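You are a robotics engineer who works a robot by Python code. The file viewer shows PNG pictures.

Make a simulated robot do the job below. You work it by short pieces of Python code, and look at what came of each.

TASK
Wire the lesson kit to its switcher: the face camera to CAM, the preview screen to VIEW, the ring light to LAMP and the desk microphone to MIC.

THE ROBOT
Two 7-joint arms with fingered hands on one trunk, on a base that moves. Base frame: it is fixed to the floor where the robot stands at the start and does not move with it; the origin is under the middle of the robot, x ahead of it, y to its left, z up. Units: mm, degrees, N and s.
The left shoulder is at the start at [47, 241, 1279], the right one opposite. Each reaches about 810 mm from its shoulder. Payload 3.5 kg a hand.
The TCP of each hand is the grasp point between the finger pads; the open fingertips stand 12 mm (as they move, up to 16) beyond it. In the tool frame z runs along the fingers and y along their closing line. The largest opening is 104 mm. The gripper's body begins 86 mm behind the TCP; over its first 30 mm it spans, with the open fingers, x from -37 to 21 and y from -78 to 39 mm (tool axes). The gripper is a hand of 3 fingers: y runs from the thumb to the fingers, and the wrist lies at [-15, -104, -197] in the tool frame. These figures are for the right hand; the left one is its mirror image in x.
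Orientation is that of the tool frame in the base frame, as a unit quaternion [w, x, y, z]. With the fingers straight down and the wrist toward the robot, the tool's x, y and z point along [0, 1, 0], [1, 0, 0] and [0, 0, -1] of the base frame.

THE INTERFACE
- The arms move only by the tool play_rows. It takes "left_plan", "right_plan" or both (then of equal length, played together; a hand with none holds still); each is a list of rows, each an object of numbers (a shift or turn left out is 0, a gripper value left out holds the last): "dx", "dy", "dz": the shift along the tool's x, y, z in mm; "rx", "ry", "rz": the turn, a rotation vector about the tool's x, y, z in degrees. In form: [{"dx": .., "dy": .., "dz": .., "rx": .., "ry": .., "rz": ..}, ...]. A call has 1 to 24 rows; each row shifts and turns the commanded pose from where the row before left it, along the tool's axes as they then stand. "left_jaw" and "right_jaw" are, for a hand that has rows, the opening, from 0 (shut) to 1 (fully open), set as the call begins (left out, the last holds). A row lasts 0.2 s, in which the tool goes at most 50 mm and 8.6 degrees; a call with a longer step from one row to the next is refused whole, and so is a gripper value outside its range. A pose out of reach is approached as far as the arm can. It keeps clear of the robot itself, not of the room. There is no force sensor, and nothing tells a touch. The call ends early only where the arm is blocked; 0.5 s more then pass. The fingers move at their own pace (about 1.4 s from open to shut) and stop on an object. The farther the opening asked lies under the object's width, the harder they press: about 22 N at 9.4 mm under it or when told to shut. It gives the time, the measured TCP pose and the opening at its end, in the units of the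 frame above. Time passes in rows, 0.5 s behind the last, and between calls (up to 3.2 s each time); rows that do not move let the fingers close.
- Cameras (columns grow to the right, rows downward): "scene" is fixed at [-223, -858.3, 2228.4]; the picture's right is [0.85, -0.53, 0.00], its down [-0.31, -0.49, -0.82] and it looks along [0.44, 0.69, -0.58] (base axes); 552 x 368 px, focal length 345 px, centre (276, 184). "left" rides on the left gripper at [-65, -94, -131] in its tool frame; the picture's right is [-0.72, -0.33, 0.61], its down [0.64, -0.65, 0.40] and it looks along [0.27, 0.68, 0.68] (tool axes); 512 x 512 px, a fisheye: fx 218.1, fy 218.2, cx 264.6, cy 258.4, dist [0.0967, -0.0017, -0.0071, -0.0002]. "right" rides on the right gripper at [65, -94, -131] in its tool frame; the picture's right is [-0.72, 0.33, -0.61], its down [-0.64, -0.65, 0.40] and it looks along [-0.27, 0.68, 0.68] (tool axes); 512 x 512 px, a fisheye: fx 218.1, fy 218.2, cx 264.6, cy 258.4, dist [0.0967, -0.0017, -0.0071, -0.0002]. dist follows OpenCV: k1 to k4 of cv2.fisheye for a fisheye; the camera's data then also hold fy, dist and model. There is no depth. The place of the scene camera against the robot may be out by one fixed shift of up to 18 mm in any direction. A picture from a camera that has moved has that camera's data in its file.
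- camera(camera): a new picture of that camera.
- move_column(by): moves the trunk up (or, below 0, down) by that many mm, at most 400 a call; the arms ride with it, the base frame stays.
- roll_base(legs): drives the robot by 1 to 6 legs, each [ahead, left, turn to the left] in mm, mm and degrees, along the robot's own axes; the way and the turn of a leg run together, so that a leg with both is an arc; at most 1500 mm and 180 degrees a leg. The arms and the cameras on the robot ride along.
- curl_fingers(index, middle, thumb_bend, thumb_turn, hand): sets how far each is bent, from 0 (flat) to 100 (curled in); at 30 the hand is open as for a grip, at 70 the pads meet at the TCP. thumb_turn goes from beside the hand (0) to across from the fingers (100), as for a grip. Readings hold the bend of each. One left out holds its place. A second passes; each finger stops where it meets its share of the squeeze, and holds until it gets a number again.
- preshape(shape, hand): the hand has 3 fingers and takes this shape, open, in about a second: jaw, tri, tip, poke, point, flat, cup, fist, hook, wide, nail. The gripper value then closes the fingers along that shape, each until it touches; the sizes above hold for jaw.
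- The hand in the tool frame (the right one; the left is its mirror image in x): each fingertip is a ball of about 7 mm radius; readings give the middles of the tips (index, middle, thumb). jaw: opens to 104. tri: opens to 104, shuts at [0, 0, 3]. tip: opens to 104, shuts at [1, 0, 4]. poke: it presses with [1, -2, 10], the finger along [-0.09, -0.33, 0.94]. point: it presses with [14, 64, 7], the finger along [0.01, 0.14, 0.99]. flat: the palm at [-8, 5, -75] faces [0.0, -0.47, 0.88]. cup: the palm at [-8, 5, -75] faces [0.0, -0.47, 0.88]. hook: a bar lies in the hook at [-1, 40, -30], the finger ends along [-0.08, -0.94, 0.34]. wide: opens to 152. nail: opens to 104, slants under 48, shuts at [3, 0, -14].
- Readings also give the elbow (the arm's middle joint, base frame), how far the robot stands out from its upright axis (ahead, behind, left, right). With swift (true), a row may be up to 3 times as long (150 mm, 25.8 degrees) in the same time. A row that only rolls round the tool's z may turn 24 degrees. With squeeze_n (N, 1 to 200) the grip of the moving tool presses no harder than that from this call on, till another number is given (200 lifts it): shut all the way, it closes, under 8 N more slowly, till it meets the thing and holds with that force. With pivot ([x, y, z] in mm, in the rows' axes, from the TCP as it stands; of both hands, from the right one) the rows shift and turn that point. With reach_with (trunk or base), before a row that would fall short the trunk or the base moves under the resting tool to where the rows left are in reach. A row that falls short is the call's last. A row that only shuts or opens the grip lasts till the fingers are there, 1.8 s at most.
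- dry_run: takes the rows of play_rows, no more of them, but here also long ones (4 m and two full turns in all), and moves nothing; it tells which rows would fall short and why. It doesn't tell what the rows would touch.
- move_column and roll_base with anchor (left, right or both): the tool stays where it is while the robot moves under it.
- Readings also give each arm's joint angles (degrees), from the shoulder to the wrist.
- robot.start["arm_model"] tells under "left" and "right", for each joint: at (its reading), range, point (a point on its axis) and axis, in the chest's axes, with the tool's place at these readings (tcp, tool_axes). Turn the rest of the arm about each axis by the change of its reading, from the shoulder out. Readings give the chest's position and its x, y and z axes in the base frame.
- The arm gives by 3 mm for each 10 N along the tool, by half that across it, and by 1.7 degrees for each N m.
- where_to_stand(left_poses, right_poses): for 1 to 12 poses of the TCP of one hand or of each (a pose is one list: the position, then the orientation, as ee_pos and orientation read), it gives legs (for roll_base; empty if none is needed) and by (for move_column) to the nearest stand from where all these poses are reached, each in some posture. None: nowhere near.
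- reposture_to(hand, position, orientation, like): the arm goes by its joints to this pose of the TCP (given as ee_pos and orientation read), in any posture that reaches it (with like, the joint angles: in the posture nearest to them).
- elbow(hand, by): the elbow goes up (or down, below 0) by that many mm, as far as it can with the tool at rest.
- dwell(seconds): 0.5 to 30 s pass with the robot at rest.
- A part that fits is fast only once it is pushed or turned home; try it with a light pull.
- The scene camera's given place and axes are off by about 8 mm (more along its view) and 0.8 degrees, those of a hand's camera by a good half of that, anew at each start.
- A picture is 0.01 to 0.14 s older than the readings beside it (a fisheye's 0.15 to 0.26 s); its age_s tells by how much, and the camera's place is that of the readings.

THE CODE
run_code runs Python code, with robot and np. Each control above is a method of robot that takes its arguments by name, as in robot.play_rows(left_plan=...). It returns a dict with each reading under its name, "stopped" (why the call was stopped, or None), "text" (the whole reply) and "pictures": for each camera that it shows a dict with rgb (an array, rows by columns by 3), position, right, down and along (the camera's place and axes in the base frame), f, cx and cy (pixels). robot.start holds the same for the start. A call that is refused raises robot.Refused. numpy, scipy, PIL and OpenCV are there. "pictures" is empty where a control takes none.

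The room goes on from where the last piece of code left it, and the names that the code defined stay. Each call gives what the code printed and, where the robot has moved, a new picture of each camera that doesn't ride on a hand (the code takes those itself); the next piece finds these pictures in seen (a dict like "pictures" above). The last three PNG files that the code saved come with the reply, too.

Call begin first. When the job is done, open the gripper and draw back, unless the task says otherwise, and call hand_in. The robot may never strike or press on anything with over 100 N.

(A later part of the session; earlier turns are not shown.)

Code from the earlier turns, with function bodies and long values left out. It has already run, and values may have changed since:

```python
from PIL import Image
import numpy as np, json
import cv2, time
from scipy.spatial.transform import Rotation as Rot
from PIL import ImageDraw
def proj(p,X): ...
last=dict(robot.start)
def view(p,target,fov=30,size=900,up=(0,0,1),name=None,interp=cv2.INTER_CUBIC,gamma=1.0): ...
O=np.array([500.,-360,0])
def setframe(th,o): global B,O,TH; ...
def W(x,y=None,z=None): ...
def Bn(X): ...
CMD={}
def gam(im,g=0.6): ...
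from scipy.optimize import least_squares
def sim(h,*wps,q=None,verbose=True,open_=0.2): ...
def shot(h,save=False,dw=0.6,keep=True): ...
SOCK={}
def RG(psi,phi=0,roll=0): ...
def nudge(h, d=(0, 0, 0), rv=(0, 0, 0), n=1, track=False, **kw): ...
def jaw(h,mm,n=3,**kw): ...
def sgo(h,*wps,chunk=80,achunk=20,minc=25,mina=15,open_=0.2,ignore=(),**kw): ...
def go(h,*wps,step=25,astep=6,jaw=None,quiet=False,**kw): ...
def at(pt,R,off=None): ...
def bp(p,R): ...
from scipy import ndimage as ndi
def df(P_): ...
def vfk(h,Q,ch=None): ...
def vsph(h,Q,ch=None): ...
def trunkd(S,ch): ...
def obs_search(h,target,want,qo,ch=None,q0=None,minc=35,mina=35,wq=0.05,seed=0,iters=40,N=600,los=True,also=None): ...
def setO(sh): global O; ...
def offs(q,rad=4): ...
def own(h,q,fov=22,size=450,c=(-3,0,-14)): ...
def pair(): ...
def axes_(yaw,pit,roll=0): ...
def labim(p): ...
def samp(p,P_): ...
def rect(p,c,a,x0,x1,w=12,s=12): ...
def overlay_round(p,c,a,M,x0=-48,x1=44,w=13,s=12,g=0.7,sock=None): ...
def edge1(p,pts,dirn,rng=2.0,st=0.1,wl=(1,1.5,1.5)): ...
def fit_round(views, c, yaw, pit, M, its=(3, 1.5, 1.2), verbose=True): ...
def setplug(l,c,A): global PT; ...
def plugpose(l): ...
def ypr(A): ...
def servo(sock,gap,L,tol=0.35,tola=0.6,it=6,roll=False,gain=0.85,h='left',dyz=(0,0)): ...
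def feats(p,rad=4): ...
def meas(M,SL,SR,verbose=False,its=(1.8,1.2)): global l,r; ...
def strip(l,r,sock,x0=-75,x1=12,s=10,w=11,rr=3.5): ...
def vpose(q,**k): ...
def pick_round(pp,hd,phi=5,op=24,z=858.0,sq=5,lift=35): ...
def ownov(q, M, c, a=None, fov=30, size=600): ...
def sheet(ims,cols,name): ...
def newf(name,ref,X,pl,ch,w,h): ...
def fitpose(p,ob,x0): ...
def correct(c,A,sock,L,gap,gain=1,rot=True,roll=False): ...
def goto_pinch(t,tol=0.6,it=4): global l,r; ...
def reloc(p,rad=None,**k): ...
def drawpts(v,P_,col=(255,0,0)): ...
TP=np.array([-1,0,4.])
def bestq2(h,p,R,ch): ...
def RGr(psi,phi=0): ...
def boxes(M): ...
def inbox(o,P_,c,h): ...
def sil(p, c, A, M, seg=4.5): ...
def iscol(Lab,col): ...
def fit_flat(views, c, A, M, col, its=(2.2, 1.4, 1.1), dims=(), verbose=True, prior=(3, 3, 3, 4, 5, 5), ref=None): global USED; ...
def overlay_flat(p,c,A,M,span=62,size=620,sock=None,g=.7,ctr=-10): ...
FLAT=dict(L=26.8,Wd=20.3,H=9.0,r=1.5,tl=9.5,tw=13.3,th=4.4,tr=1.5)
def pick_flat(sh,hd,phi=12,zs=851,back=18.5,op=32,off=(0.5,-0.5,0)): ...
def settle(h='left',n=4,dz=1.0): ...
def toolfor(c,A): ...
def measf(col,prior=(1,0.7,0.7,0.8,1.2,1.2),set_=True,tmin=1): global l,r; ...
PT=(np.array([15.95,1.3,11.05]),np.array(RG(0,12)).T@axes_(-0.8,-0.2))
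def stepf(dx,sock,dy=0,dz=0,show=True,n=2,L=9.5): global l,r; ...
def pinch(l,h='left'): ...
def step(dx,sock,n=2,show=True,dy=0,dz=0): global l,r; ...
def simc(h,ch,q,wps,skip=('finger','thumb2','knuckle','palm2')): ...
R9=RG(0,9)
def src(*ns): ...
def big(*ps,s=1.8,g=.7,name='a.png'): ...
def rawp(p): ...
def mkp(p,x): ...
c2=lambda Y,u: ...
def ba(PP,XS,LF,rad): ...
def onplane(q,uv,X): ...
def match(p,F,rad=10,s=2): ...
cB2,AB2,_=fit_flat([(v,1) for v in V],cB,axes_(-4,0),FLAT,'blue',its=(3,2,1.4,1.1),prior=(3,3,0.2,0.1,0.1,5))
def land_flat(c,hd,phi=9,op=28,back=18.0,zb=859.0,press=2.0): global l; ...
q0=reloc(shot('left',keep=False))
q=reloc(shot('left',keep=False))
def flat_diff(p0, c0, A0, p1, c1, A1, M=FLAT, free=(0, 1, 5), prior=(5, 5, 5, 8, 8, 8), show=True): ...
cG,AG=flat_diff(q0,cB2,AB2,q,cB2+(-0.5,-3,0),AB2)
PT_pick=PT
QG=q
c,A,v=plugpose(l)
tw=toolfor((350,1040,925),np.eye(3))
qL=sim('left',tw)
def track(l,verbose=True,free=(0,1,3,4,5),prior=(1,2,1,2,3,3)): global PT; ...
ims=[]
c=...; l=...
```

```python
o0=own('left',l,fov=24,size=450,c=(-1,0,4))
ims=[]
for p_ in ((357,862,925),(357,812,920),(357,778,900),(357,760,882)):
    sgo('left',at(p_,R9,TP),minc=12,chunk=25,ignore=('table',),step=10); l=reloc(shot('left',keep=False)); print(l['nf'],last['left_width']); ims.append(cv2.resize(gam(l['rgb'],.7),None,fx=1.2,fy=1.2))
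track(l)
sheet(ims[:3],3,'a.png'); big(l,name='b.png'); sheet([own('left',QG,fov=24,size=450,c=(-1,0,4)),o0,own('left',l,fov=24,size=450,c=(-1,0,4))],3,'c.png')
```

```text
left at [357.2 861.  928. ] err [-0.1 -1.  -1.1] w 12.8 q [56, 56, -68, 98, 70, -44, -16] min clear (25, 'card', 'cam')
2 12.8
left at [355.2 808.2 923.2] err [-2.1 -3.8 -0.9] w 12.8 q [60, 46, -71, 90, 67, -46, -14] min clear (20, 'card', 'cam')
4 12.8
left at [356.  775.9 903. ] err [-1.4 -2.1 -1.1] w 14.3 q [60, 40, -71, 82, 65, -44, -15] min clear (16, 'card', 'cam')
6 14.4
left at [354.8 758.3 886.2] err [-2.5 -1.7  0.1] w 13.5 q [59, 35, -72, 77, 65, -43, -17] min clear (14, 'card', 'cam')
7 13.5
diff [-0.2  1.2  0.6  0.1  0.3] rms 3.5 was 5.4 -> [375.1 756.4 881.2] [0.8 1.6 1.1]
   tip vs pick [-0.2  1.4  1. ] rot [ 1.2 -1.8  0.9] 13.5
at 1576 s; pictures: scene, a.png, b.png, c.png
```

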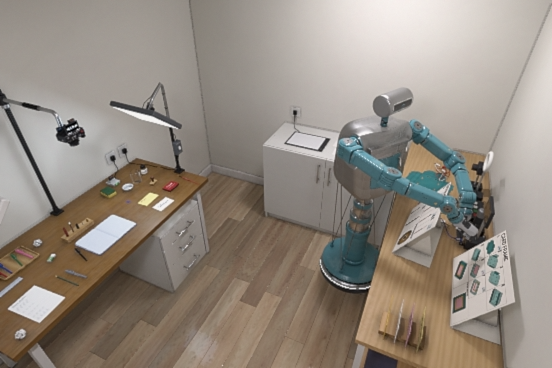

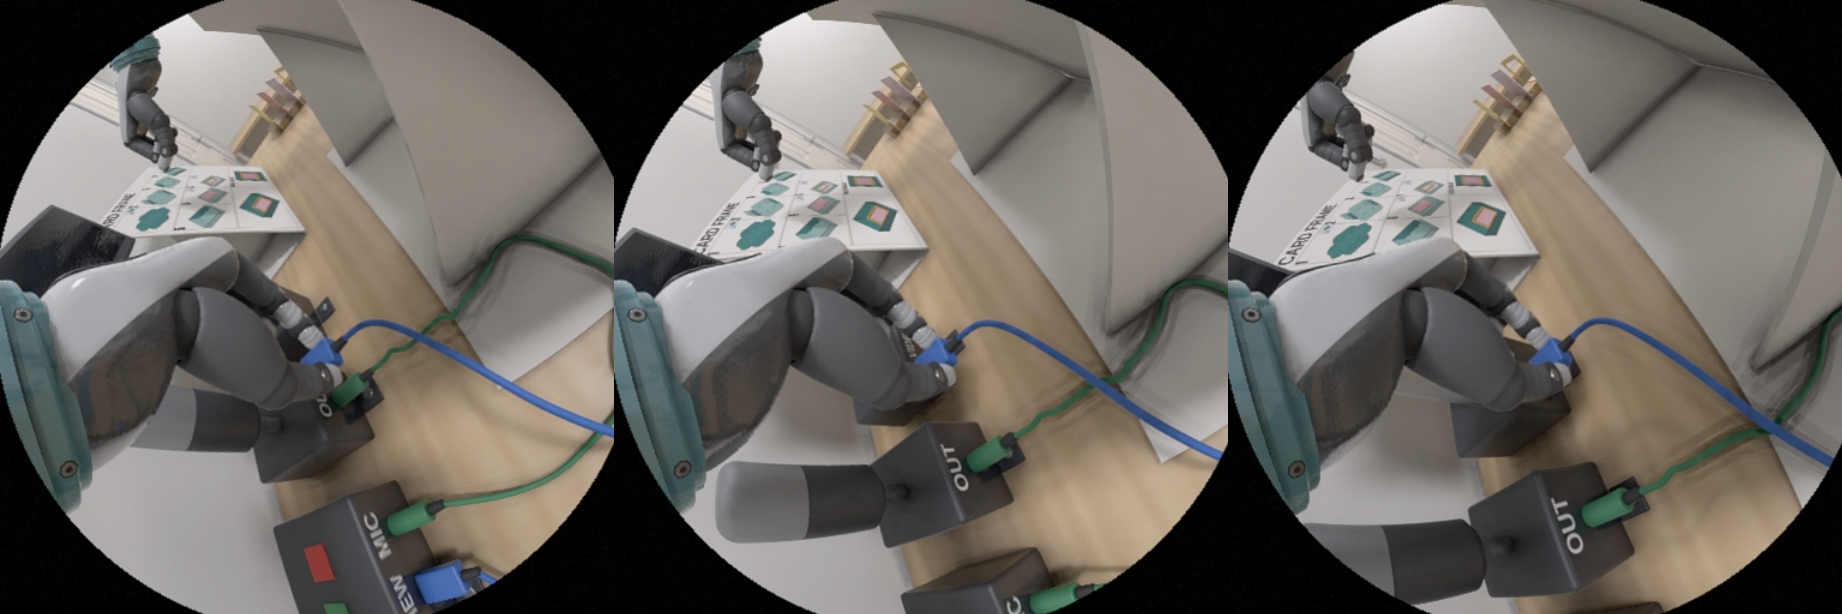

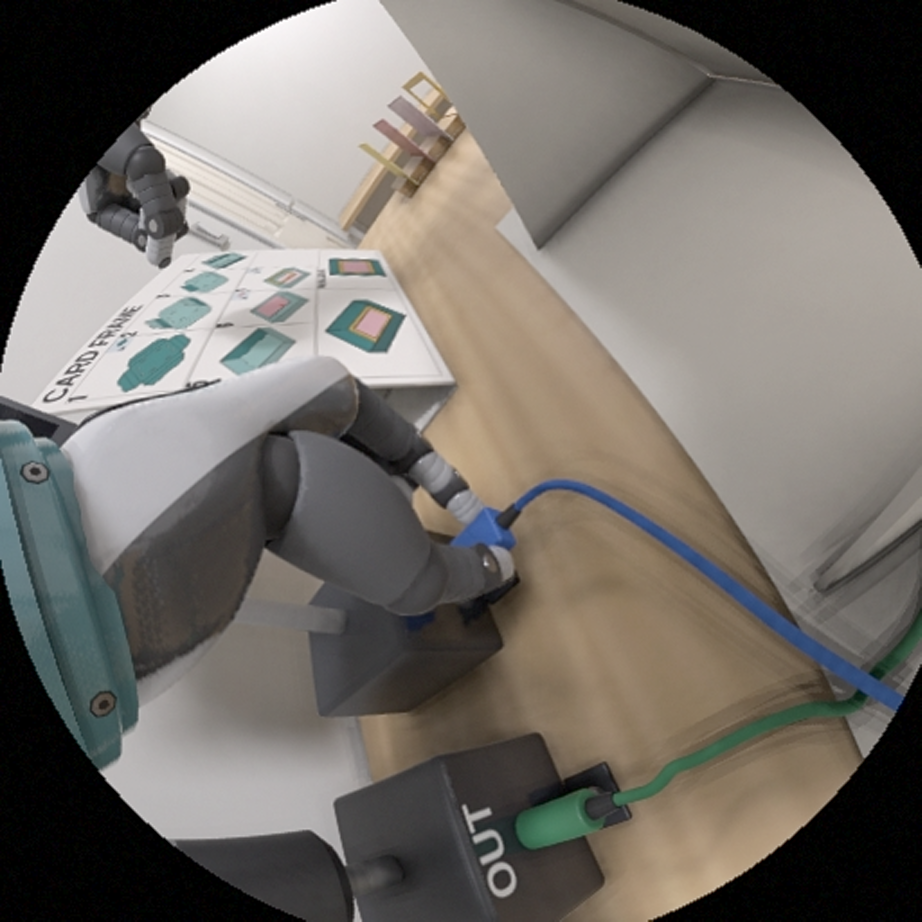

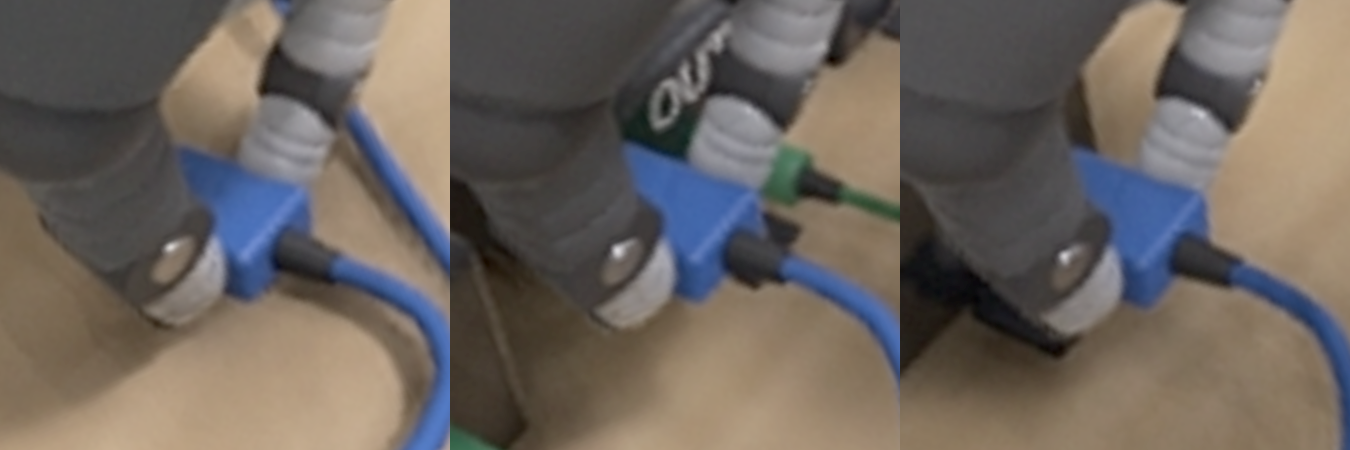

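```python
sock=SOCK['SCREEN']
l=servo(sock,3.0,9.5,roll=True,tola=1.0); c,A=track(l); print(np.round(c+A[:,0]*9.5-sock,2))
l=servo(sock,2.5,9.5,roll=True,tola=1.0)
lag0=vpose(l)[0]-CMD['left'][0]; print('lag0',lag0)
def stepl(dx,sock,dy=0,dz=0,L=9.5,tr=True):
    global l
    nudge('left',(dx,dy,dz),n=2,track=True); l=reloc(shot('left',keep=False)); c,A,v=plugpose(l); lag=v[0]-CMD['left'][0]-lag0
    print('tip',np.round(c+A[:,0]*L-sock,2).tolist(),'lag',np.round(lag,2).tolist(),last['left_width'],l['nf']); return lag[0]
for k in range(4):
    if stepl(1.5,sock)<-2.6: break
track(l); sheet([own('left',l,fov=40,size=800,c=(10,0,8))],1,'a.png')
```

```text
tip err [-3.52, 1.2, 0.6] ypr [0.8, 1.6, 1.1]
  tip err [1.15, -0.09, 0.76] ypr [0.0, 0.2, -0.0]
  tip err [0.91, -0.17, -0.2] ypr [0.0, 0.2, -0.0]
diff [-0.3  1.7  0.7 -1.9 -0.3] rms 3.7 was 7.7 -> [379.3 756.8 881.3] [-0.3  2.   0.6]
   tip vs pick [-0.5  3.   2. ] rot [ 1.8 -3.7  0.6] 13.6
[-2.4  1.4  0.8]
  tip err [0.17, 1.36, 0.91] ypr [-0.3, 2.0, 0.6]
  tip err [-0.44, -0.59, 0.09] ypr [-0.4, 0.4, 0.4]
  tip err [-0.55, -0.55, 0.01] ypr [-0.4, 0.4, 0.4]
  tip err [-0.99, 0.36, -0.1] ypr [-0.3, 0.5, 0.4]
  tip err [0.45, -0.03, 1.03] ypr [-0.3, 0.5, 0.4]
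  tip err [-0.01, 0.88, -0.66] ypr [-0.3, 0.5, 0.4]
  tip err [0.82, -0.35, 0.34] ypr [-0.3, 0.5, 0.4]
lag0 [ 1.4 -3.4  2.1]
tip [-0.09, -2.0, 0.03] lag [0.08, -1.67, -0.33] 13.3 3
tip [0.38, -1.55, 0.13] lag [-0.95, -1.21, -0.25] 13.3 3
tip [0.73, -0.96, -0.55] lag [-2.1, -0.57, -0.9] 13.8 3
tip [0.8, -0.96, -1.13] lag [-3.51, -0.58, -1.44] 13.9 3
diff [-0.4 -2.6  0.2 -0.2  0.4] rms 3.9 was 9.9 -> [382.1 752.1 879.7] [0.  0.6 0.6]
   tip vs pick [-0.8  0.7  2.1] rot [ 2.  -3.9  1. ] 13.9
at 1590 s; pictures: scene, a.png
```

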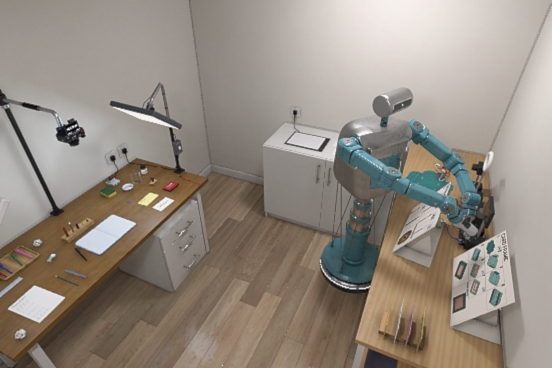

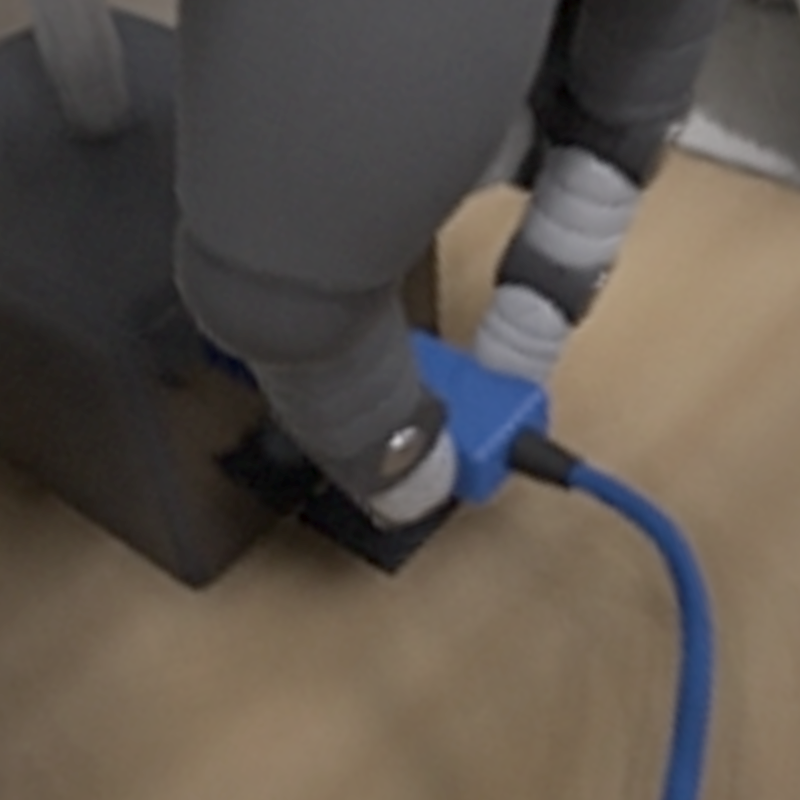

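```python
nudge('left',(-7,0,0),n=3,track=True); l=reloc(shot('left',keep=False)); feats(l); c,A=track(l); print(np.round(c+A[:,0]*9.5-sock,2),np.round(ypr(A),1),last['left_fingertips'])
def canon(p,c,A,size=600,span=50):
    o=Bn(p['position']); t=c+A[:,0]*-22; fov=2*np.degrees(np.arctan(span/2/np.linalg.norm(t-o))); n=np.cross(A[:,0],t-o)
    v=view(p,W(t),fov,(size,int(size*.7)),up=-(B@n),gamma=.7); I=Image.fromarray(v['rgb']); d=ImageDraw.Draw(I,'RGBA')
    for x in range(0,size,60): d.line([(x,0),(x,size)],fill=(255,255,0,60)); d.line([(0,x),(size,x)],fill=(255,255,0,60))
    return np.array(I)
P,R=vpose(l); cp=P+R@PT_pick[0]; Ap=R@PT_pick[1]
c2_,A2_=flat_diff(QG,cG,AG,l,cp,Ap,free=(0,1),prior=(1,3,1,2,3,3))
sheet([canon(QG,cG,AG),canon(l,c,A),canon(l,c2_,A2_)],3,'a.png')
```

```text
tUT [-0.01, 0.04] 0.99;   mBR [0.06, -0.06] 0.99;   sBL [-0.05, 0.01] 0.99;   c2b [0.02, 0.02] 0.99;[ 1.5 -1.2 -0.4 -0.1 -0.1 -0.1]
diff [ 1.4  0.2  0.5  0.3 -2.9] rms 3.7 was 7.7 -> [379.5 750.6 880.4] [-2.8  0.4  1. ]
   tip vs pick [ 0.6 -0.8  2. ] rot [ 2.3 -3.7 -1.9] 15.7
[-2.2 -5.2 -0.4] [-2.8  0.4  1. ] [[0.3, 16.0, 3.7], [8.2, -2.3, -59.2], [0.8, -14.9, 3.0]]
diff [0.3 0.9] rms 5.1 was 6.2 -> [379.1 752.  879. ] [-1.  -3.3 -1.4]
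at 1591 s; pictures: scene, a.png
```

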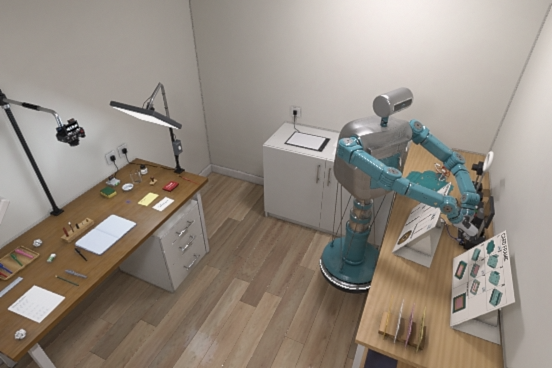

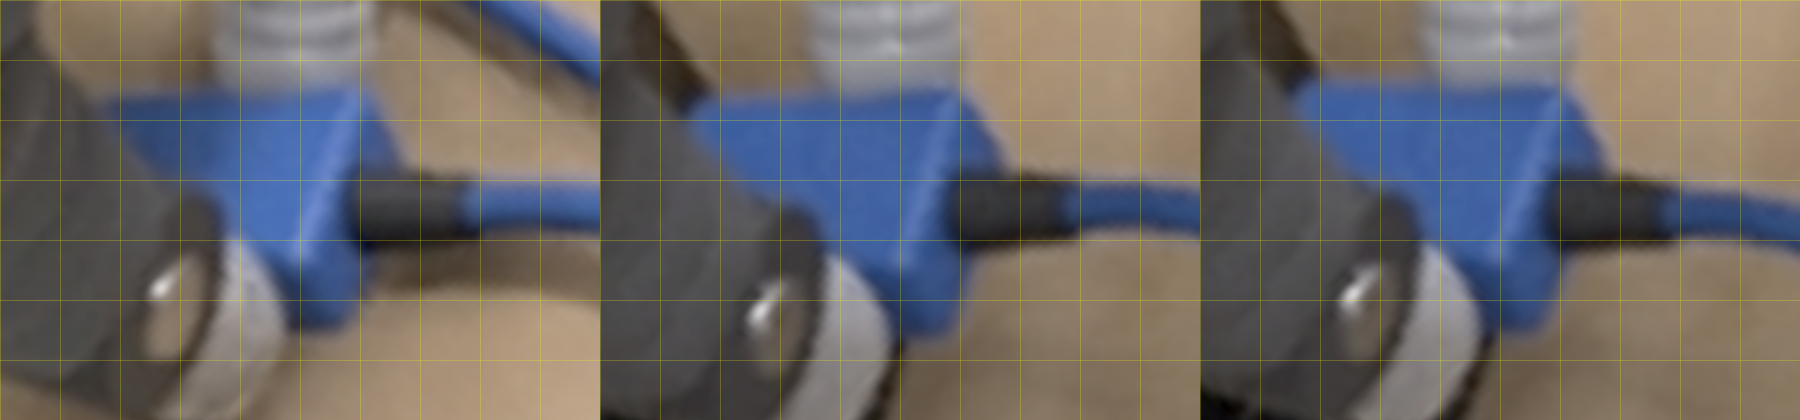

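```python
import io,contextlib
def trk(l):
    with contextlib.redirect_stdout(io.StringIO()): c,A=track(l)
    P,R=vpose(l); cp=P+R@PT_pick[0]; Ap=R@PT_pick[1]
    print('tip',np.round(c+A[:,0]*9.5-sock,2).tolist(),'ypr',np.round(ypr(A),1).tolist(),'| in hand',np.round(c-A[:,0]*18-cp+Ap[:,0]*18,2).tolist(),np.round(ypr(A)-ypr(Ap),1).tolist(),'w',last['left_width'],'lag',np.round(P-CMD['left'][0],1).tolist(),l['nf'],[t[1] for t in last['left_fingertips'][::2]]); return c,A
for k in range(3):
    l=reloc(shot('left',keep=False)); trk(l)
for d in ((-2,2,0),(0,2,0),(0,1,0),(0,0,0)):
    if any(d): nudge('left',d,n=2,track=True)
    l=reloc(shot('left',keep=False)); c,A=trk(l)
```

```text
tip [-2.32, -5.46, -0.39] ypr [-3.0, 0.3, 1.1] | in hand [0.61, 0.1, 0.24] [-2.0, 3.6, 2.5] w 15.7 lag [0.7, -4.6, 1.5] 4 [16.0, -14.9]
tip [-2.34, -5.35, -0.32] ypr [-2.9, 0.4, 1.1] | in hand [0.56, 0.14, 0.24] [-1.9, 3.6, 2.5] w 15.7 lag [0.7, -4.6, 1.5] 4 [16.0, -14.9]
tip [-2.32, -5.37, -0.29] ypr [-2.9, 0.4, 1.4] | in hand [0.59, 0.13, 0.24] [-2.0, 3.7, 2.8] w 15.7 lag [0.7, -4.6, 1.5] 4 [16.0, -14.9]
tip [-4.96, -2.56, -0.25] ypr [-0.8, 0.5, 1.3] | in hand [-0.02, -0.01, 0.25] [0.2, 3.7, 2.7] w 12.8 lag [0.7, -4.7, 1.5] 4 [16.4, -15.4]
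tip [-5.37, 0.54, -0.14] ypr [-0.6, 0.7, 1.4] | in hand [-0.03, -0.0, 0.26] [0.4, 3.9, 2.8] w 12.8 lag [0.2, -3.7, 1.5] 6 [16.4, -15.4]
tip [-4.89, 1.86, -0.07] ypr [-0.6, 0.8, 1.2] | in hand [0.0, -0.03, 0.26] [0.3, 3.9, 2.6] w 12.8 lag [0.7, -3.3, 1.5] 6 [16.4, -15.4]
tip [-4.89, 1.7, -0.06] ypr [-0.8, 0.8, 1.7] | in hand [-0.02, -0.06, 0.26] [0.2, 3.9, 3.1] w 12.8 lag [0.7, -3.4, 1.5] 6 [16.4, -15.4]
at 1598 s; pictures: scene
```

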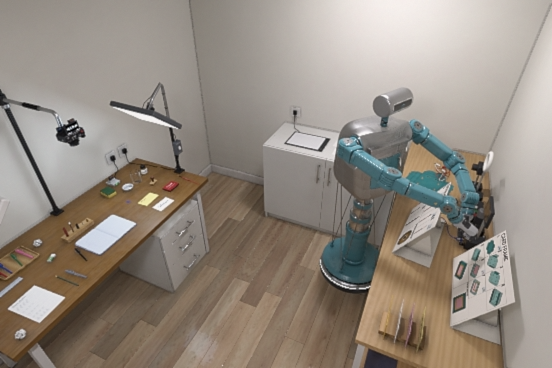

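```python
def feed(sock,L=9.5,goal=2.5,tol=0.45,it=16,adv=1.2,maxlag=2.5,dyz=(0,0)):
    global l
    lagx=None
    for k in range(it):
        l=reloc(shot('left',keep=False,dw=0.5)); c,A=trk(l); e=c+A[:,0]*L-sock-np.r_[0,dyz]; lg=(vpose(l)[0]-CMD['left'][0])[0]
        if lagx is None or e[0]<-2: lagx=lg if lagx is None else 0.5*(lagx+lg)
        if e[0]>goal or lg-lagx<-maxlag: break
        ok=np.abs(e[1:]).max()<tol
        dx=adv if (ok or e[0]>0.6) else (min(adv,-2-e[0]) if e[0]<-2.5 else (0 if e[0]<-0.8 else -1.0))
        g=0.6 if e[0]<0.6 else 0.2
        nudge('left',(dx,-g*e[1],-g*e[2]),n=2,track=True)
    return c,A
c,A=feed(sock)
```

```text
tip [-4.87, 1.81, 0.1] ypr [-0.5, 1.1, 1.7] | in hand [-0.01, -0.04, 0.29] [0.4, 4.3, 3.2] w 12.8 lag [0.7, -3.4, 1.5] 6 [16.4, -15.4]
tip [-3.53, 1.25, 0.04] ypr [-0.6, 1.1, 1.7] | in hand [-0.02, -0.02, 0.29] [0.4, 4.3, 3.2] w 12.8 lag [0.9, -2.9, 1.5] 6 [16.4, -15.4]
tip [-2.16, 0.77, -0.0] ypr [-0.7, 1.2, 1.6] | in hand [-0.02, -0.06, 0.29] [0.3, 4.3, 3.0] w 12.8 lag [1.0, -2.5, 1.4] 5 [16.4, -15.4]
tip [-2.3, -0.99, -0.73] ypr [-0.8, 1.1, 2.0] | in hand [-0.02, -0.04, 0.29] [0.2, 4.3, 3.4] w 12.8 lag [0.9, -3.8, 0.7] 4 [16.4, -15.4]
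tip [-2.85, -0.24, 0.09] ypr [-0.8, 0.8, 1.9] | in hand [-0.04, -0.11, 0.27] [0.2, 4.0, 3.3] w 12.8 lag [0.4, -3.5, 1.3] 5 [16.4, -15.4]
tip [-1.96, 0.5, 0.38] ypr [-0.5, 1.3, 1.6] | in hand [-0.03, -0.04, 0.3] [0.5, 4.4, 3.1] w 12.8 lag [0.1, -3.1, 1.4] 5 [16.4, -15.4]
tip [-1.1, -0.15, 0.02] ypr [-0.3, 1.5, 1.8] | in hand [0.0, -0.07, 0.32] [0.6, 4.7, 3.2] w 12.8 lag [0.9, -3.6, 1.1] 4 [16.4, -15.4]
tip [-0.25, 0.33, 0.04] ypr [-0.3, 1.8, 1.9] | in hand [0.02, -0.08, 0.33] [0.7, 4.9, 3.3] w 12.8 lag [0.5, -3.2, 1.0] 5 [16.4, -15.4]
tip [0.43, -0.51, -0.88] ypr [0.6, -0.2, 1.8] | in hand [-0.61, -0.88, 0.2] [1.7, 3.0, 3.3] w 14.1 lag [0.6, -3.4, 1.2] 4 [16.4, -12.8]
tip [0.64, -0.47, -1.51] ypr [-0.2, -1.0, 2.5] | in hand [-0.23, -0.73, 0.14] [0.8, 2.1, 3.9] w 14.8 lag [1.5, -3.5, 0.5] 4 [15.8, -13.5]
tip [0.76, -0.85, -2.08] ypr [-0.8, -2.1, 3.1] | in hand [-0.37, -0.94, 0.07] [0.2, 1.1, 4.5] w 14.8 lag [0.5, -3.5, 0.2] 4 [15.8, -13.5]
tip [0.86, 0.28, -1.39] ypr [0.9, -1.4, 2.9] | in hand [-0.36, -1.12, 0.11] [1.9, 1.7, 4.4] w 14.4 lag [-0.6, -3.1, 0.1] 5 [14.3, -13.4]
tip [1.14, -0.22, -2.03] ypr [1.2, -3.8, 3.1] | in hand [-0.82, -1.08, -0.04] [2.3, -0.5, 4.5] w 13.7 lag [-1.0, -3.8, 0.5] 5 [14.3, -13.3]
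tip [1.24, 0.0, -2.15] ypr [1.6, -4.8, 2.5] | in hand [-0.92, -1.18, -0.12] [2.7, -1.5, 3.9] w 13.7 lag [-1.9, -3.7, 0.5] 5 [14.3, -13.3]
at 1614 s; pictures: scene
```

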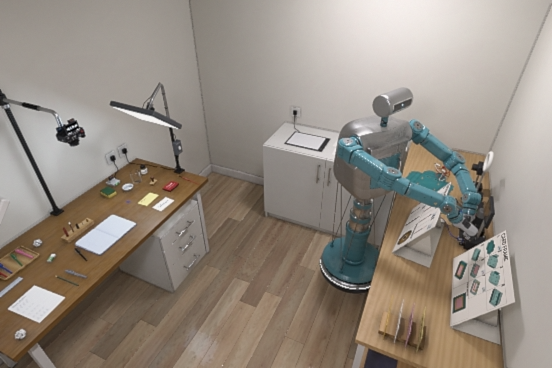

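```python
nudge('left',(-7,0,0),n=3,track=True); l,r=pair(); c,A=trk(l)
sheet([view(r,W(sock+(-10,0,0)),22,800,gamma=.6)['rgb'],view(l,W(sock+(-5,0,0)),36,800,up=B@np.array([0,0,1.]),gamma=.5)['rgb']],2,'a.png')
sheet([canon(QG,cG,AG),canon(l,c,A)],3,'b.png')
qL=np.array(last['left_joint angles'])
for seed,want in enumerate([(340,620,980),(320,600,1020),(390,640,1060)]):
    obs_search('right',sock+(-8,0,0),want,qL,minc=20,mina=25,seed=seed,wq=0.02)
```

```text
tip [-2.05, -2.51, -0.48] ypr [-5.6, -0.9, 2.3] | in hand [0.41, 0.04, 0.15] [-4.6, 2.3, 3.7] w 15.4 lag [0.5, -3.9, 0.0] 5 [14.8, -15.2]
[85, -11, -102, 25, 78, -44, 18] {'cam': array([ 270.,  680., 1096.]), 'dist': 255, 'clear': 20, 'arms': 114, 'margin': 12, 'off': 48, 'mask': 79, 'J': 150} tcp [341. 588. 974.] z [-0.04, -0.1, -0.99]
[91, -3, -110, 44, 102, -7, -104] {'cam': array([ 263.,  576., 1095.]), 'dist': 304, 'clear': 20, 'arms': 114, 'margin': 20, 'off': 47, 'mask': 67, 'J': 101} tcp [ 428.  610. 1086.] z [0.86, -0.46, -0.19]
[84, -11, -97, 27, 69, -49, 85] {'cam': array([ 336.,  661., 1142.]), 'dist': 282, 'clear': 20, 'arms': 105, 'margin': 12, 'off': 48, 'mask': 81, 'J': 103} tcp [363. 603. 986.] z [0.31, 0.33, -0.89]
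at 1615 s; pictures: scene, a.png, b.png
```

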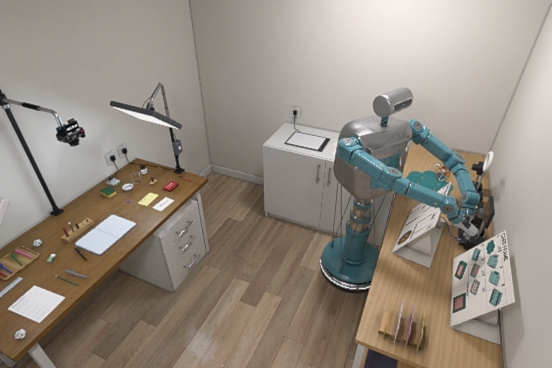

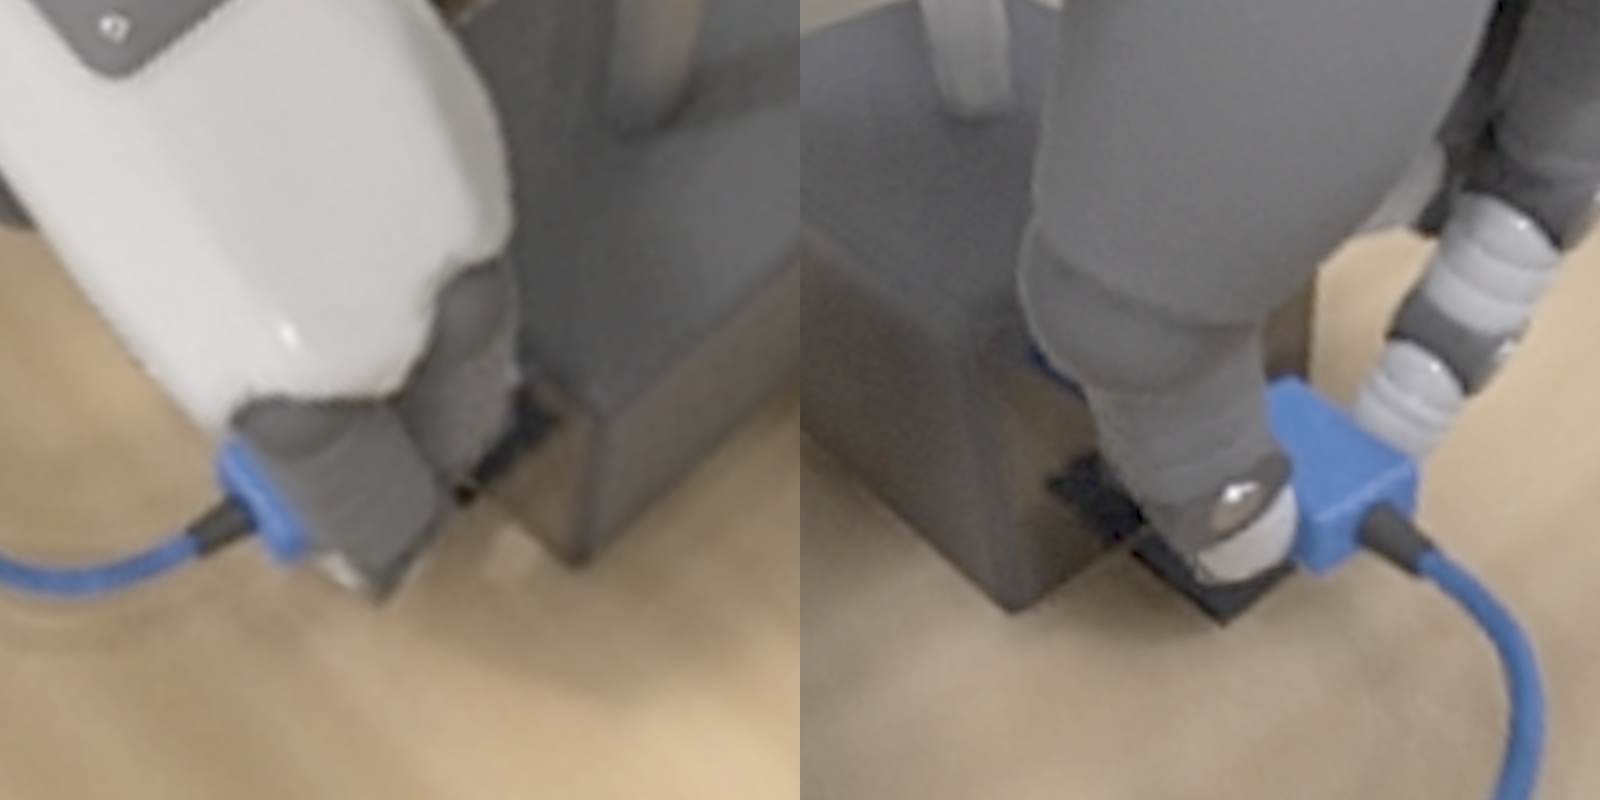

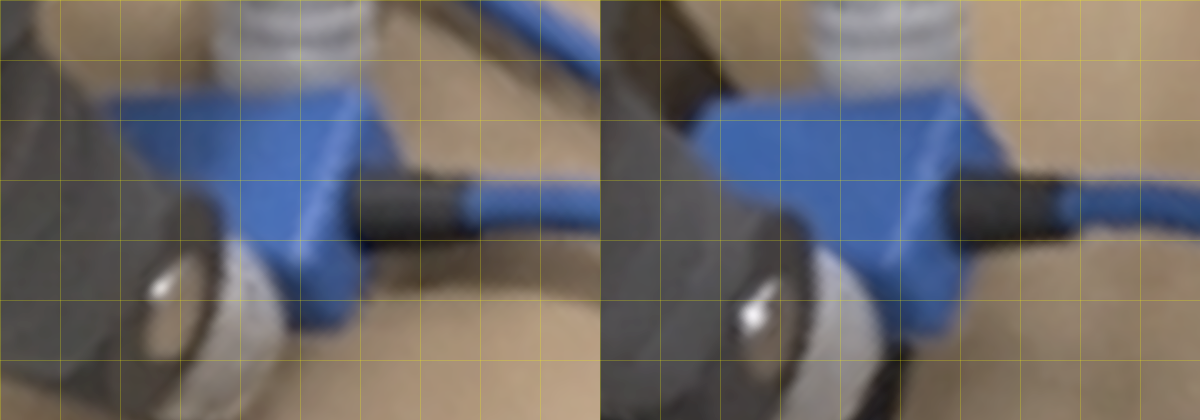

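```python
nudge('left',(-2.5,0,0),n=2,track=True); l=reloc(shot('left',keep=False)); c,A=trk(l)
def feed(sock,L=9.5,goal=2.5,tol=0.45,it=20,adv=1.2,maxlag=2.2,dyz=(0,0),maxdp=4.5):
    global l
    lagx=None; p0=None
    for k in range(it):
        l=reloc(shot('left',keep=False,dw=0.5)); c,A=trk(l); e=c+A[:,0]*L-sock-np.r_[0,dyz]; lg=(vpose(l)[0]-CMD['left'][0])[0]
        if lagx is None or e[0]<-1: lagx=lg if lagx is None else 0.5*(lagx+lg); p0=ypr(A)[1]
        if e[0]>goal or lg-lagx<-maxlag or p0-ypr(A)[1]>maxdp: break
        ok=np.abs(e[1:]).max()<tol
        dx=adv if (ok or e[0]>0.2) else (min(adv,-1.5-e[0]) if e[0]<-2 else (0 if e[0]<-0.6 else -1.0))
        g=0.6 if e[0]<0.2 else 0
        nudge('left',(dx,-g*e[1],-g*e[2]),n=2,track=True)
    return c,A
c,A=feed(sock,dyz=(0.5,1.3))
```

```text
tip [-5.18, -0.62, 0.11] ypr [-2.4, -1.3, 1.9] | in hand [-0.54, 0.31, 0.12] [-1.4, 1.9, 3.4] w 13.9 lag [0.7, -3.9, 0.9] 6 [14.8, -14.4]
tip [-5.13, 0.25, -0.2] ypr [0.7, -2.0, 1.7] | in hand [-0.47, -0.27, 0.07] [1.7, 1.2, 3.2] w 14.9 lag [0.6, -3.9, 0.9] 6 [15.9, -15.0]
tip [-3.26, 0.79, 0.82] ypr [1.2, -1.7, 0.6] | in hand [-0.61, -0.36, 0.09] [2.2, 1.4, 2.1] w 14.9 lag [1.5, -3.6, 0.9] 6 [15.9, -15.0]
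tip [-2.65, 0.13, 1.58] ypr [1.2, -1.9, 0.5] | in hand [-0.61, -0.31, 0.08] [2.1, 1.4, 2.0] w 14.9 lag [0.9, -4.2, 1.4] 6 [15.9, -15.0]
tip [-1.26, -0.15, 1.57] ypr [-0.5, -1.6, 1.2] | in hand [-0.17, -0.39, 0.09] [0.5, 1.5, 2.7] w 15.8 lag [0.6, -3.8, 1.5] 5 [14.3, -14.8]
tip [-1.22, -0.16, 0.96] ypr [-0.7, -0.9, 1.5] | in hand [-0.09, -0.29, 0.14] [0.3, 2.1, 2.9] w 15.8 lag [0.6, -4.2, 0.7] 5 [14.3, -14.8]
tip [-0.66, 1.21, 0.63] ypr [-0.3, -1.2, 1.7] | in hand [-0.06, -0.42, 0.12] [0.6, 1.9, 3.2] w 15.8 lag [1.1, -3.3, 0.2] 5 [14.3, -14.8]
tip [-1.12, -0.21, 1.37] ypr [-0.7, -1.3, 2.4] | in hand [-0.13, -0.4, 0.11] [0.3, 1.8, 3.8] w 15.8 lag [0.7, -4.1, 0.7] 6 [14.3, -14.8]
tip [-0.99, 1.08, 1.86] ypr [-0.4, -0.6, 2.8] | in hand [-0.06, -0.43, 0.16] [0.6, 2.5, 4.2] w 15.8 lag [0.7, -3.4, 0.8] 5 [14.3, -14.8]
tip [-0.82, 0.02, 1.85] ypr [-0.5, -0.9, 3.0] | in hand [-0.04, -0.46, 0.14] [0.5, 2.3, 4.5] w 15.8 lag [0.9, -4.0, 1.3] 5 [14.3, -14.8]
tip [-1.62, 0.76, 0.92] ypr [-0.4, -0.9, 3.0] | in hand [-0.05, -0.47, 0.14] [0.5, 2.3, 4.5] w 15.8 lag [0.1, -3.6, 0.7] 5 [14.3, -14.8]
tip [-0.07, 0.43, 0.73] ypr [-0.5, -0.8, 3.0] | in hand [-0.05, -0.47, 0.14] [0.5, 2.3, 4.5] w 15.8 lag [0.5, -3.7, 0.2] 5 [14.3, -14.8]
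tip [-0.36, 0.37, 0.75] ypr [-0.5, -0.8, 3.0] | in hand [-0.05, -0.47, 0.14] [0.5, 2.3, 4.5] w 15.8 lag [1.2, -3.8, -0.1] 5 [14.3, -14.8]
tip [-1.53, 0.89, 1.75] ypr [-0.2, -0.7, 3.1] | in hand [-0.08, -0.45, 0.16] [0.7, 2.5, 4.5] w 15.8 lag [1.0, -3.5, 0.5] 6 [14.3, -14.8]
tip [-0.47, 0.25, 1.46] ypr [-0.3, -0.8, 3.1] | in hand [-0.13, -0.47, 0.15] [0.7, 2.3, 4.6] w 15.8 lag [0.9, -3.9, 0.6] 5 [14.3, -14.8]
tip [0.5, 0.84, 2.63] ypr [-0.4, 1.1, 2.8] | in hand [-0.04, -0.39, 0.28] [0.6, 4.3, 4.3] w 15.8 lag [0.6, -3.5, 0.7] 5 [14.3, -14.8]
tip [1.22, 0.27, 2.59] ypr [-0.3, 0.8, 2.4] | in hand [-0.28, -0.44, 0.26] [0.7, 4.0, 3.9] w 15.9 lag [0.4, -4.0, 0.9] 5 [14.3, -14.8]
tip [1.83, 0.65, 2.88] ypr [0.2, 1.1, 3.0] | in hand [-0.53, -0.72, 0.28] [1.2, 4.2, 4.4] w 14.5 lag [0.0, -3.6, 1.0] 5 [15.2, -14.0]
tip [2.43, 0.31, 2.57] ypr [0.3, 0.8, 3.1] | in hand [-1.04, -0.74, 0.26] [1.4, 4.0, 4.5] w 13.8 lag [-0.0, -4.0, 0.9] 5 [15.2, -14.6]
tip [2.8, -0.04, 2.33] ypr [0.9, -1.2, 2.9] | in hand [-1.05, -0.86, 0.13] [1.7, 2.0, 4.4] w 13.8 lag [-0.9, -4.5, 1.7] 5 [15.2, -13.8]
at 1638 s; pictures: scene
```

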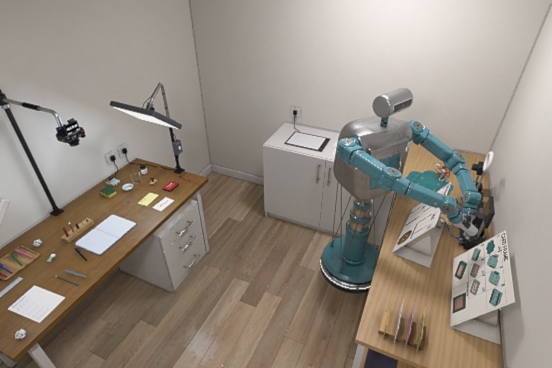

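```python
for k in range(4):
    nudge('left',(1.2,0,-0.3),n=2,track=True); l=reloc(shot('left',keep=False,dw=0.5)); c,A=trk(l); lg=(vpose(l)[0]-CMD['left'][0])[0]
    if lg<-4 or abs(ypr(A)[1])>6: break
l,r=pair(); sheet([view(r,W(sock+(-10,0,0)),22,700,gamma=.6)['rgb'],view(l,W(sock+(-5,0,0)),36,700,up=B@np.array([0,0,1.]),gamma=.5)['rgb']],2,'a.png')
```

```text
tip [2.71, 0.05, 2.56] ypr [0.5, -0.2, 2.7] | in hand [-1.37, -0.98, 0.2] [1.4, 3.0, 4.3] w 13.8 lag [-1.8, -4.1, 1.7] 5 [15.2, -13.8]
tip [3.12, 0.07, 2.25] ypr [1.9, 0.1, 2.2] | in hand [-1.43, -0.66, 0.22] [2.7, 3.4, 3.7] w 14.6 lag [-2.5, -5.0, 1.5] 5 [15.2, -13.8]
tip [3.95, 0.18, 2.38] ypr [1.6, 2.2, 2.1] | in hand [-1.6, -0.45, 0.37] [2.5, 5.5, 3.7] w 14.8 lag [-2.7, -5.0, 0.8] 5 [15.2, -13.8]
tip [3.93, 0.09, 2.92] ypr [0.7, 2.0, 1.5] | in hand [-1.72, 0.03, 0.35] [1.7, 5.3, 3.1] w 14.4 lag [-3.8, -5.2, 1.8] 5 [14.0, -14.0]
at 1643 s; pictures: scene, a.png
```

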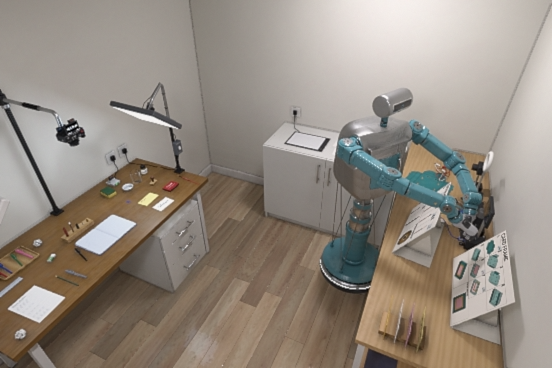

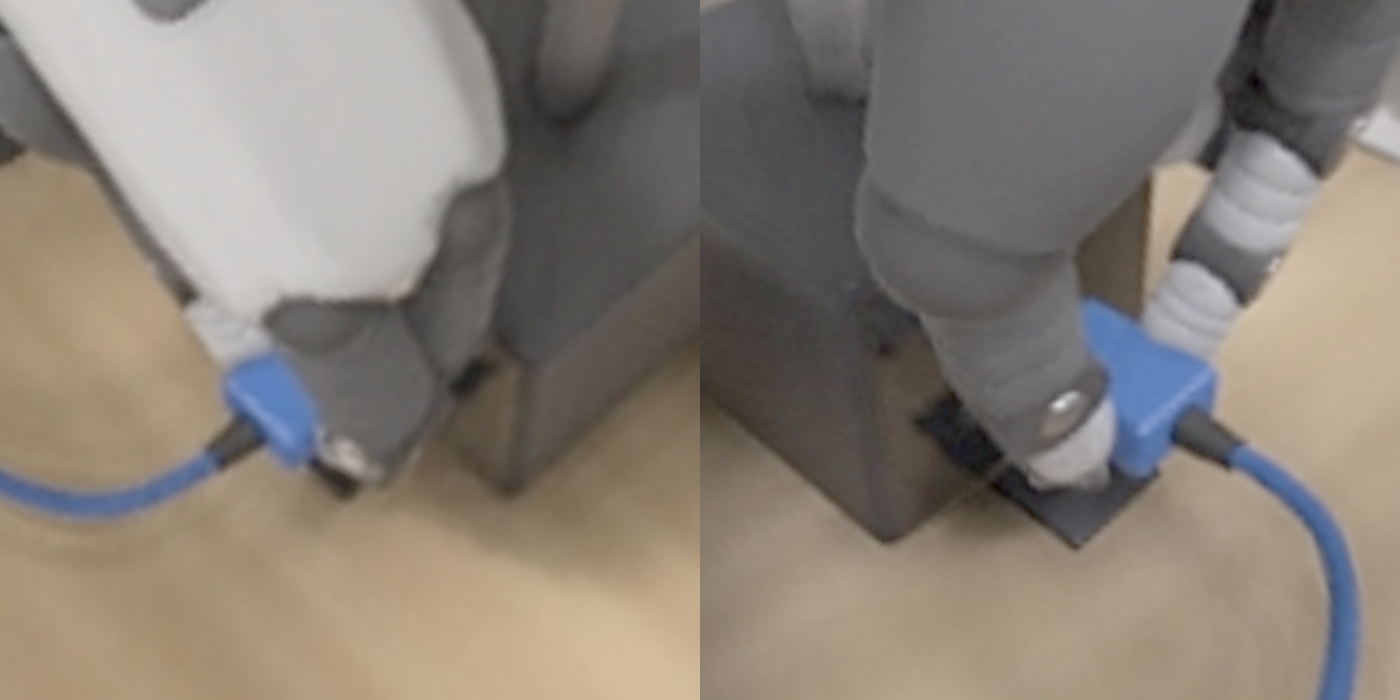

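```python
for k in range(8):
    nudge('left',(1.2,0.15,0),n=2,track=True); l=reloc(shot('left',keep=False,dw=0.5)); c,A=trk(l); lg=(vpose(l)[0]-CMD['left'][0])[0]
    if lg<-6.8 or abs(ypr(A)[1])>7: break
l,r=pair(); sheet([view(r,W(sock+(-10,0,0)),22,700,gamma=.6)['rgb'],view(l,W(sock+(-5,0,0)),36,700,up=B@np.array([0,0,1.]),gamma=.5)['rgb']],2,'a.png')
```

```text
tip [4.99, 0.3, 2.55] ypr [1.4, 1.9, 1.3] | in hand [-1.83, 0.04, 0.36] [2.2, 5.3, 2.9] w 14.5 lag [-3.8, -5.5, 1.4] 6 [14.0, -14.9]
tip [5.22, 0.25, 2.76] ypr [1.2, 2.7, 1.5] | in hand [-1.9, 0.09, 0.41] [2.0, 6.1, 3.1] w 14.6 lag [-4.7, -5.6, 1.2] 6 [14.0, -14.9]
tip [5.82, -0.33, 3.28] ypr [-0.3, 3.9, 0.5] | in hand [-1.74, 0.14, 0.49] [0.5, 7.2, 2.1] w 14.6 lag [-5.5, -5.6, 1.1] 6 [14.0, -14.0]
tip [9.15, -0.29, 2.58] ypr [-1.5, 2.7, 1.2] | in hand [-1.1, -0.01, 0.41] [-0.8, 6.1, 2.8] w 14.6 lag [-4.0, -5.0, 1.0] 6 [14.0, -14.1]
tip [9.21, -0.07, 2.51] ypr [-0.9, 3.0, 1.6] | in hand [-1.47, 0.03, 0.43] [-0.1, 6.3, 3.2] w 14.6 lag [-4.8, -5.3, 0.8] 6 [14.0, -14.5]
tip [9.28, 0.12, 2.75] ypr [0.7, 3.6, 1.7] | in hand [-2.12, 0.14, 0.48] [1.5, 7.0, 3.2] w 14.7 lag [-5.2, -6.1, 0.7] 6 [14.0, -14.3]
tip [9.4, -0.04, 2.59] ypr [0.5, 3.7, 1.6] | in hand [-2.24, 0.14, 0.49] [1.4, 7.1, 3.1] w 14.7 lag [-6.2, -6.4, 0.5] 6 [14.0, -13.3]
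tip [9.49, -0.04, 2.55] ypr [0.7, 3.8, 2.0] | in hand [-2.3, 0.0, 0.5] [1.6, 7.3, 3.5] w 15.2 lag [-7.2, -6.5, 0.4] 6 [14.0, -14.0]
at 1653 s; pictures: scene, a.png
```

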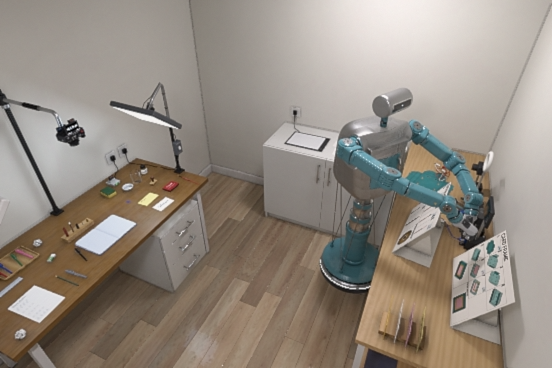

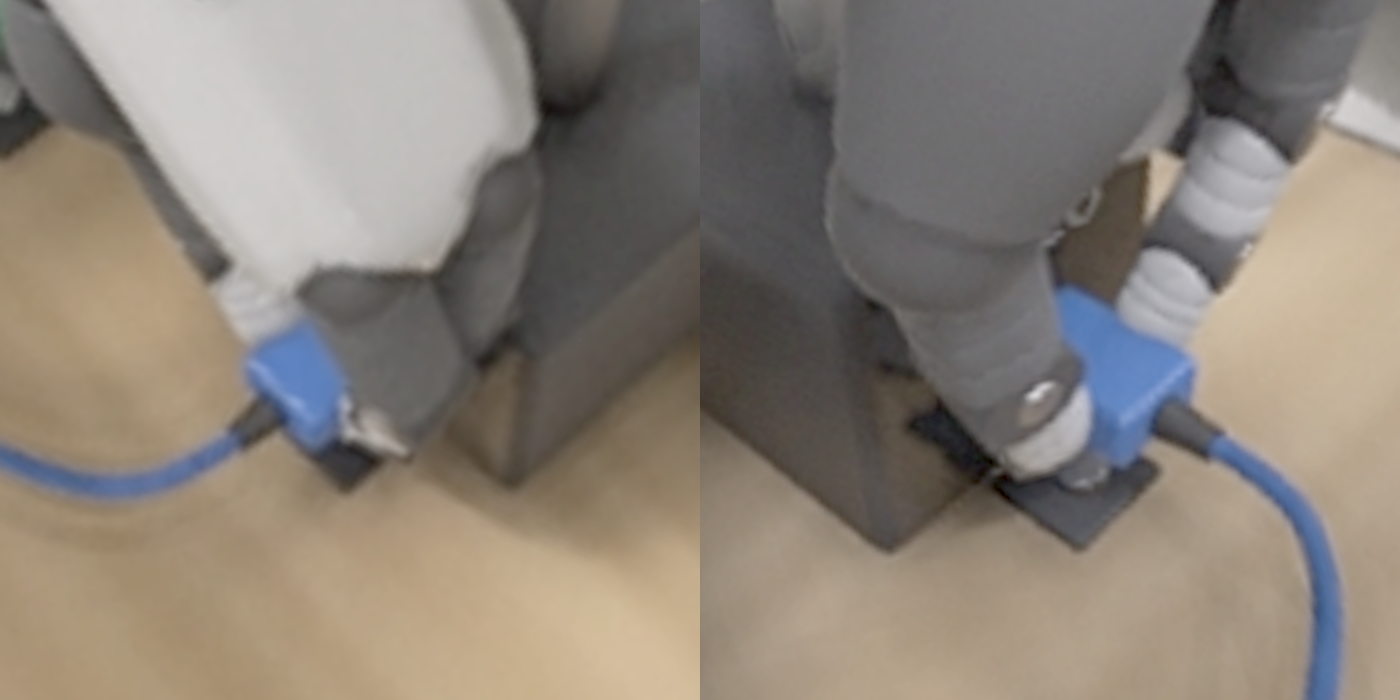

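```python
for d in ((-4,-1.5,0),(-3.5,-0.8,0),(-1.2,0,0),(-1.0,0,0),(3,0,0),(2.5,0,0),(-3.5,0,0)):
    nudge('left',d,n=2,track=True); l=reloc(shot('left',keep=False,dw=0.5)); c,A=trk(l)
jaw('left',27,5,squeeze_n=15); l=reloc(shot('left',keep=False)); print(pinch(l)-sock,last['left_width'])
sheet([view(l,W(sock+(-15,0,0)),36,700,up=B@np.array([0,0,1.]),gamma=.5)['rgb']],2,'a.png')
```

```text
tip [9.39, -0.03, 2.72] ypr [0.6, 3.9, 2.0] | in hand [-1.7, 0.44, 0.48] [1.2, 7.2, 3.5] w 14.7 lag [-4.0, -5.3, 0.5] 6 [14.0, -14.2]
tip [9.48, 0.06, 2.6] ypr [0.6, 3.7, 1.9] | in hand [-1.02, 0.43, 0.47] [1.1, 6.9, 3.5] w 14.9 lag [-1.1, -4.4, 0.5] 6 [14.5, -14.7]
tip [9.29, 0.1, 2.68] ypr [-0.5, 3.9, 1.7] | in hand [-1.75, 0.39, 0.46] [-0.1, 7.0, 3.3] w 15.0 lag [0.6, -3.8, 0.5] 6 [14.5, -14.7]
tip [9.33, -0.11, 2.57] ypr [-0.2, 4.3, 1.7] | in hand [-0.69, 0.89, 0.5] [0.3, 7.4, 3.1] w 14.3 lag [0.6, -4.7, 0.2] 6 [14.0, -15.1]
tip [9.27, 0.01, 2.82] ypr [-0.0, 4.2, 1.8] | in hand [-1.31, 0.71, 0.51] [0.6, 7.5, 3.2] w 14.5 lag [-1.8, -4.5, 0.4] 6 [14.0, -15.7]
tip [9.18, 0.15, 2.52] ypr [1.4, 3.6, 1.6] | in hand [-2.24, 0.59, 0.47] [2.2, 7.0, 3.0] w 14.6 lag [-3.4, -4.9, 0.4] 6 [14.0, -14.8]
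tip [9.21, -0.21, 2.6] ypr [-0.1, 3.8, 1.6] | in hand [-1.25, 0.41, 0.46] [0.5, 6.9, 3.1] w 14.5 lag [-0.9, -4.3, 0.5] 6 [14.0, -15.2]
[-15.    3.3   2.5] 26.9
at 1663 s; pictures: scene, a.png
```

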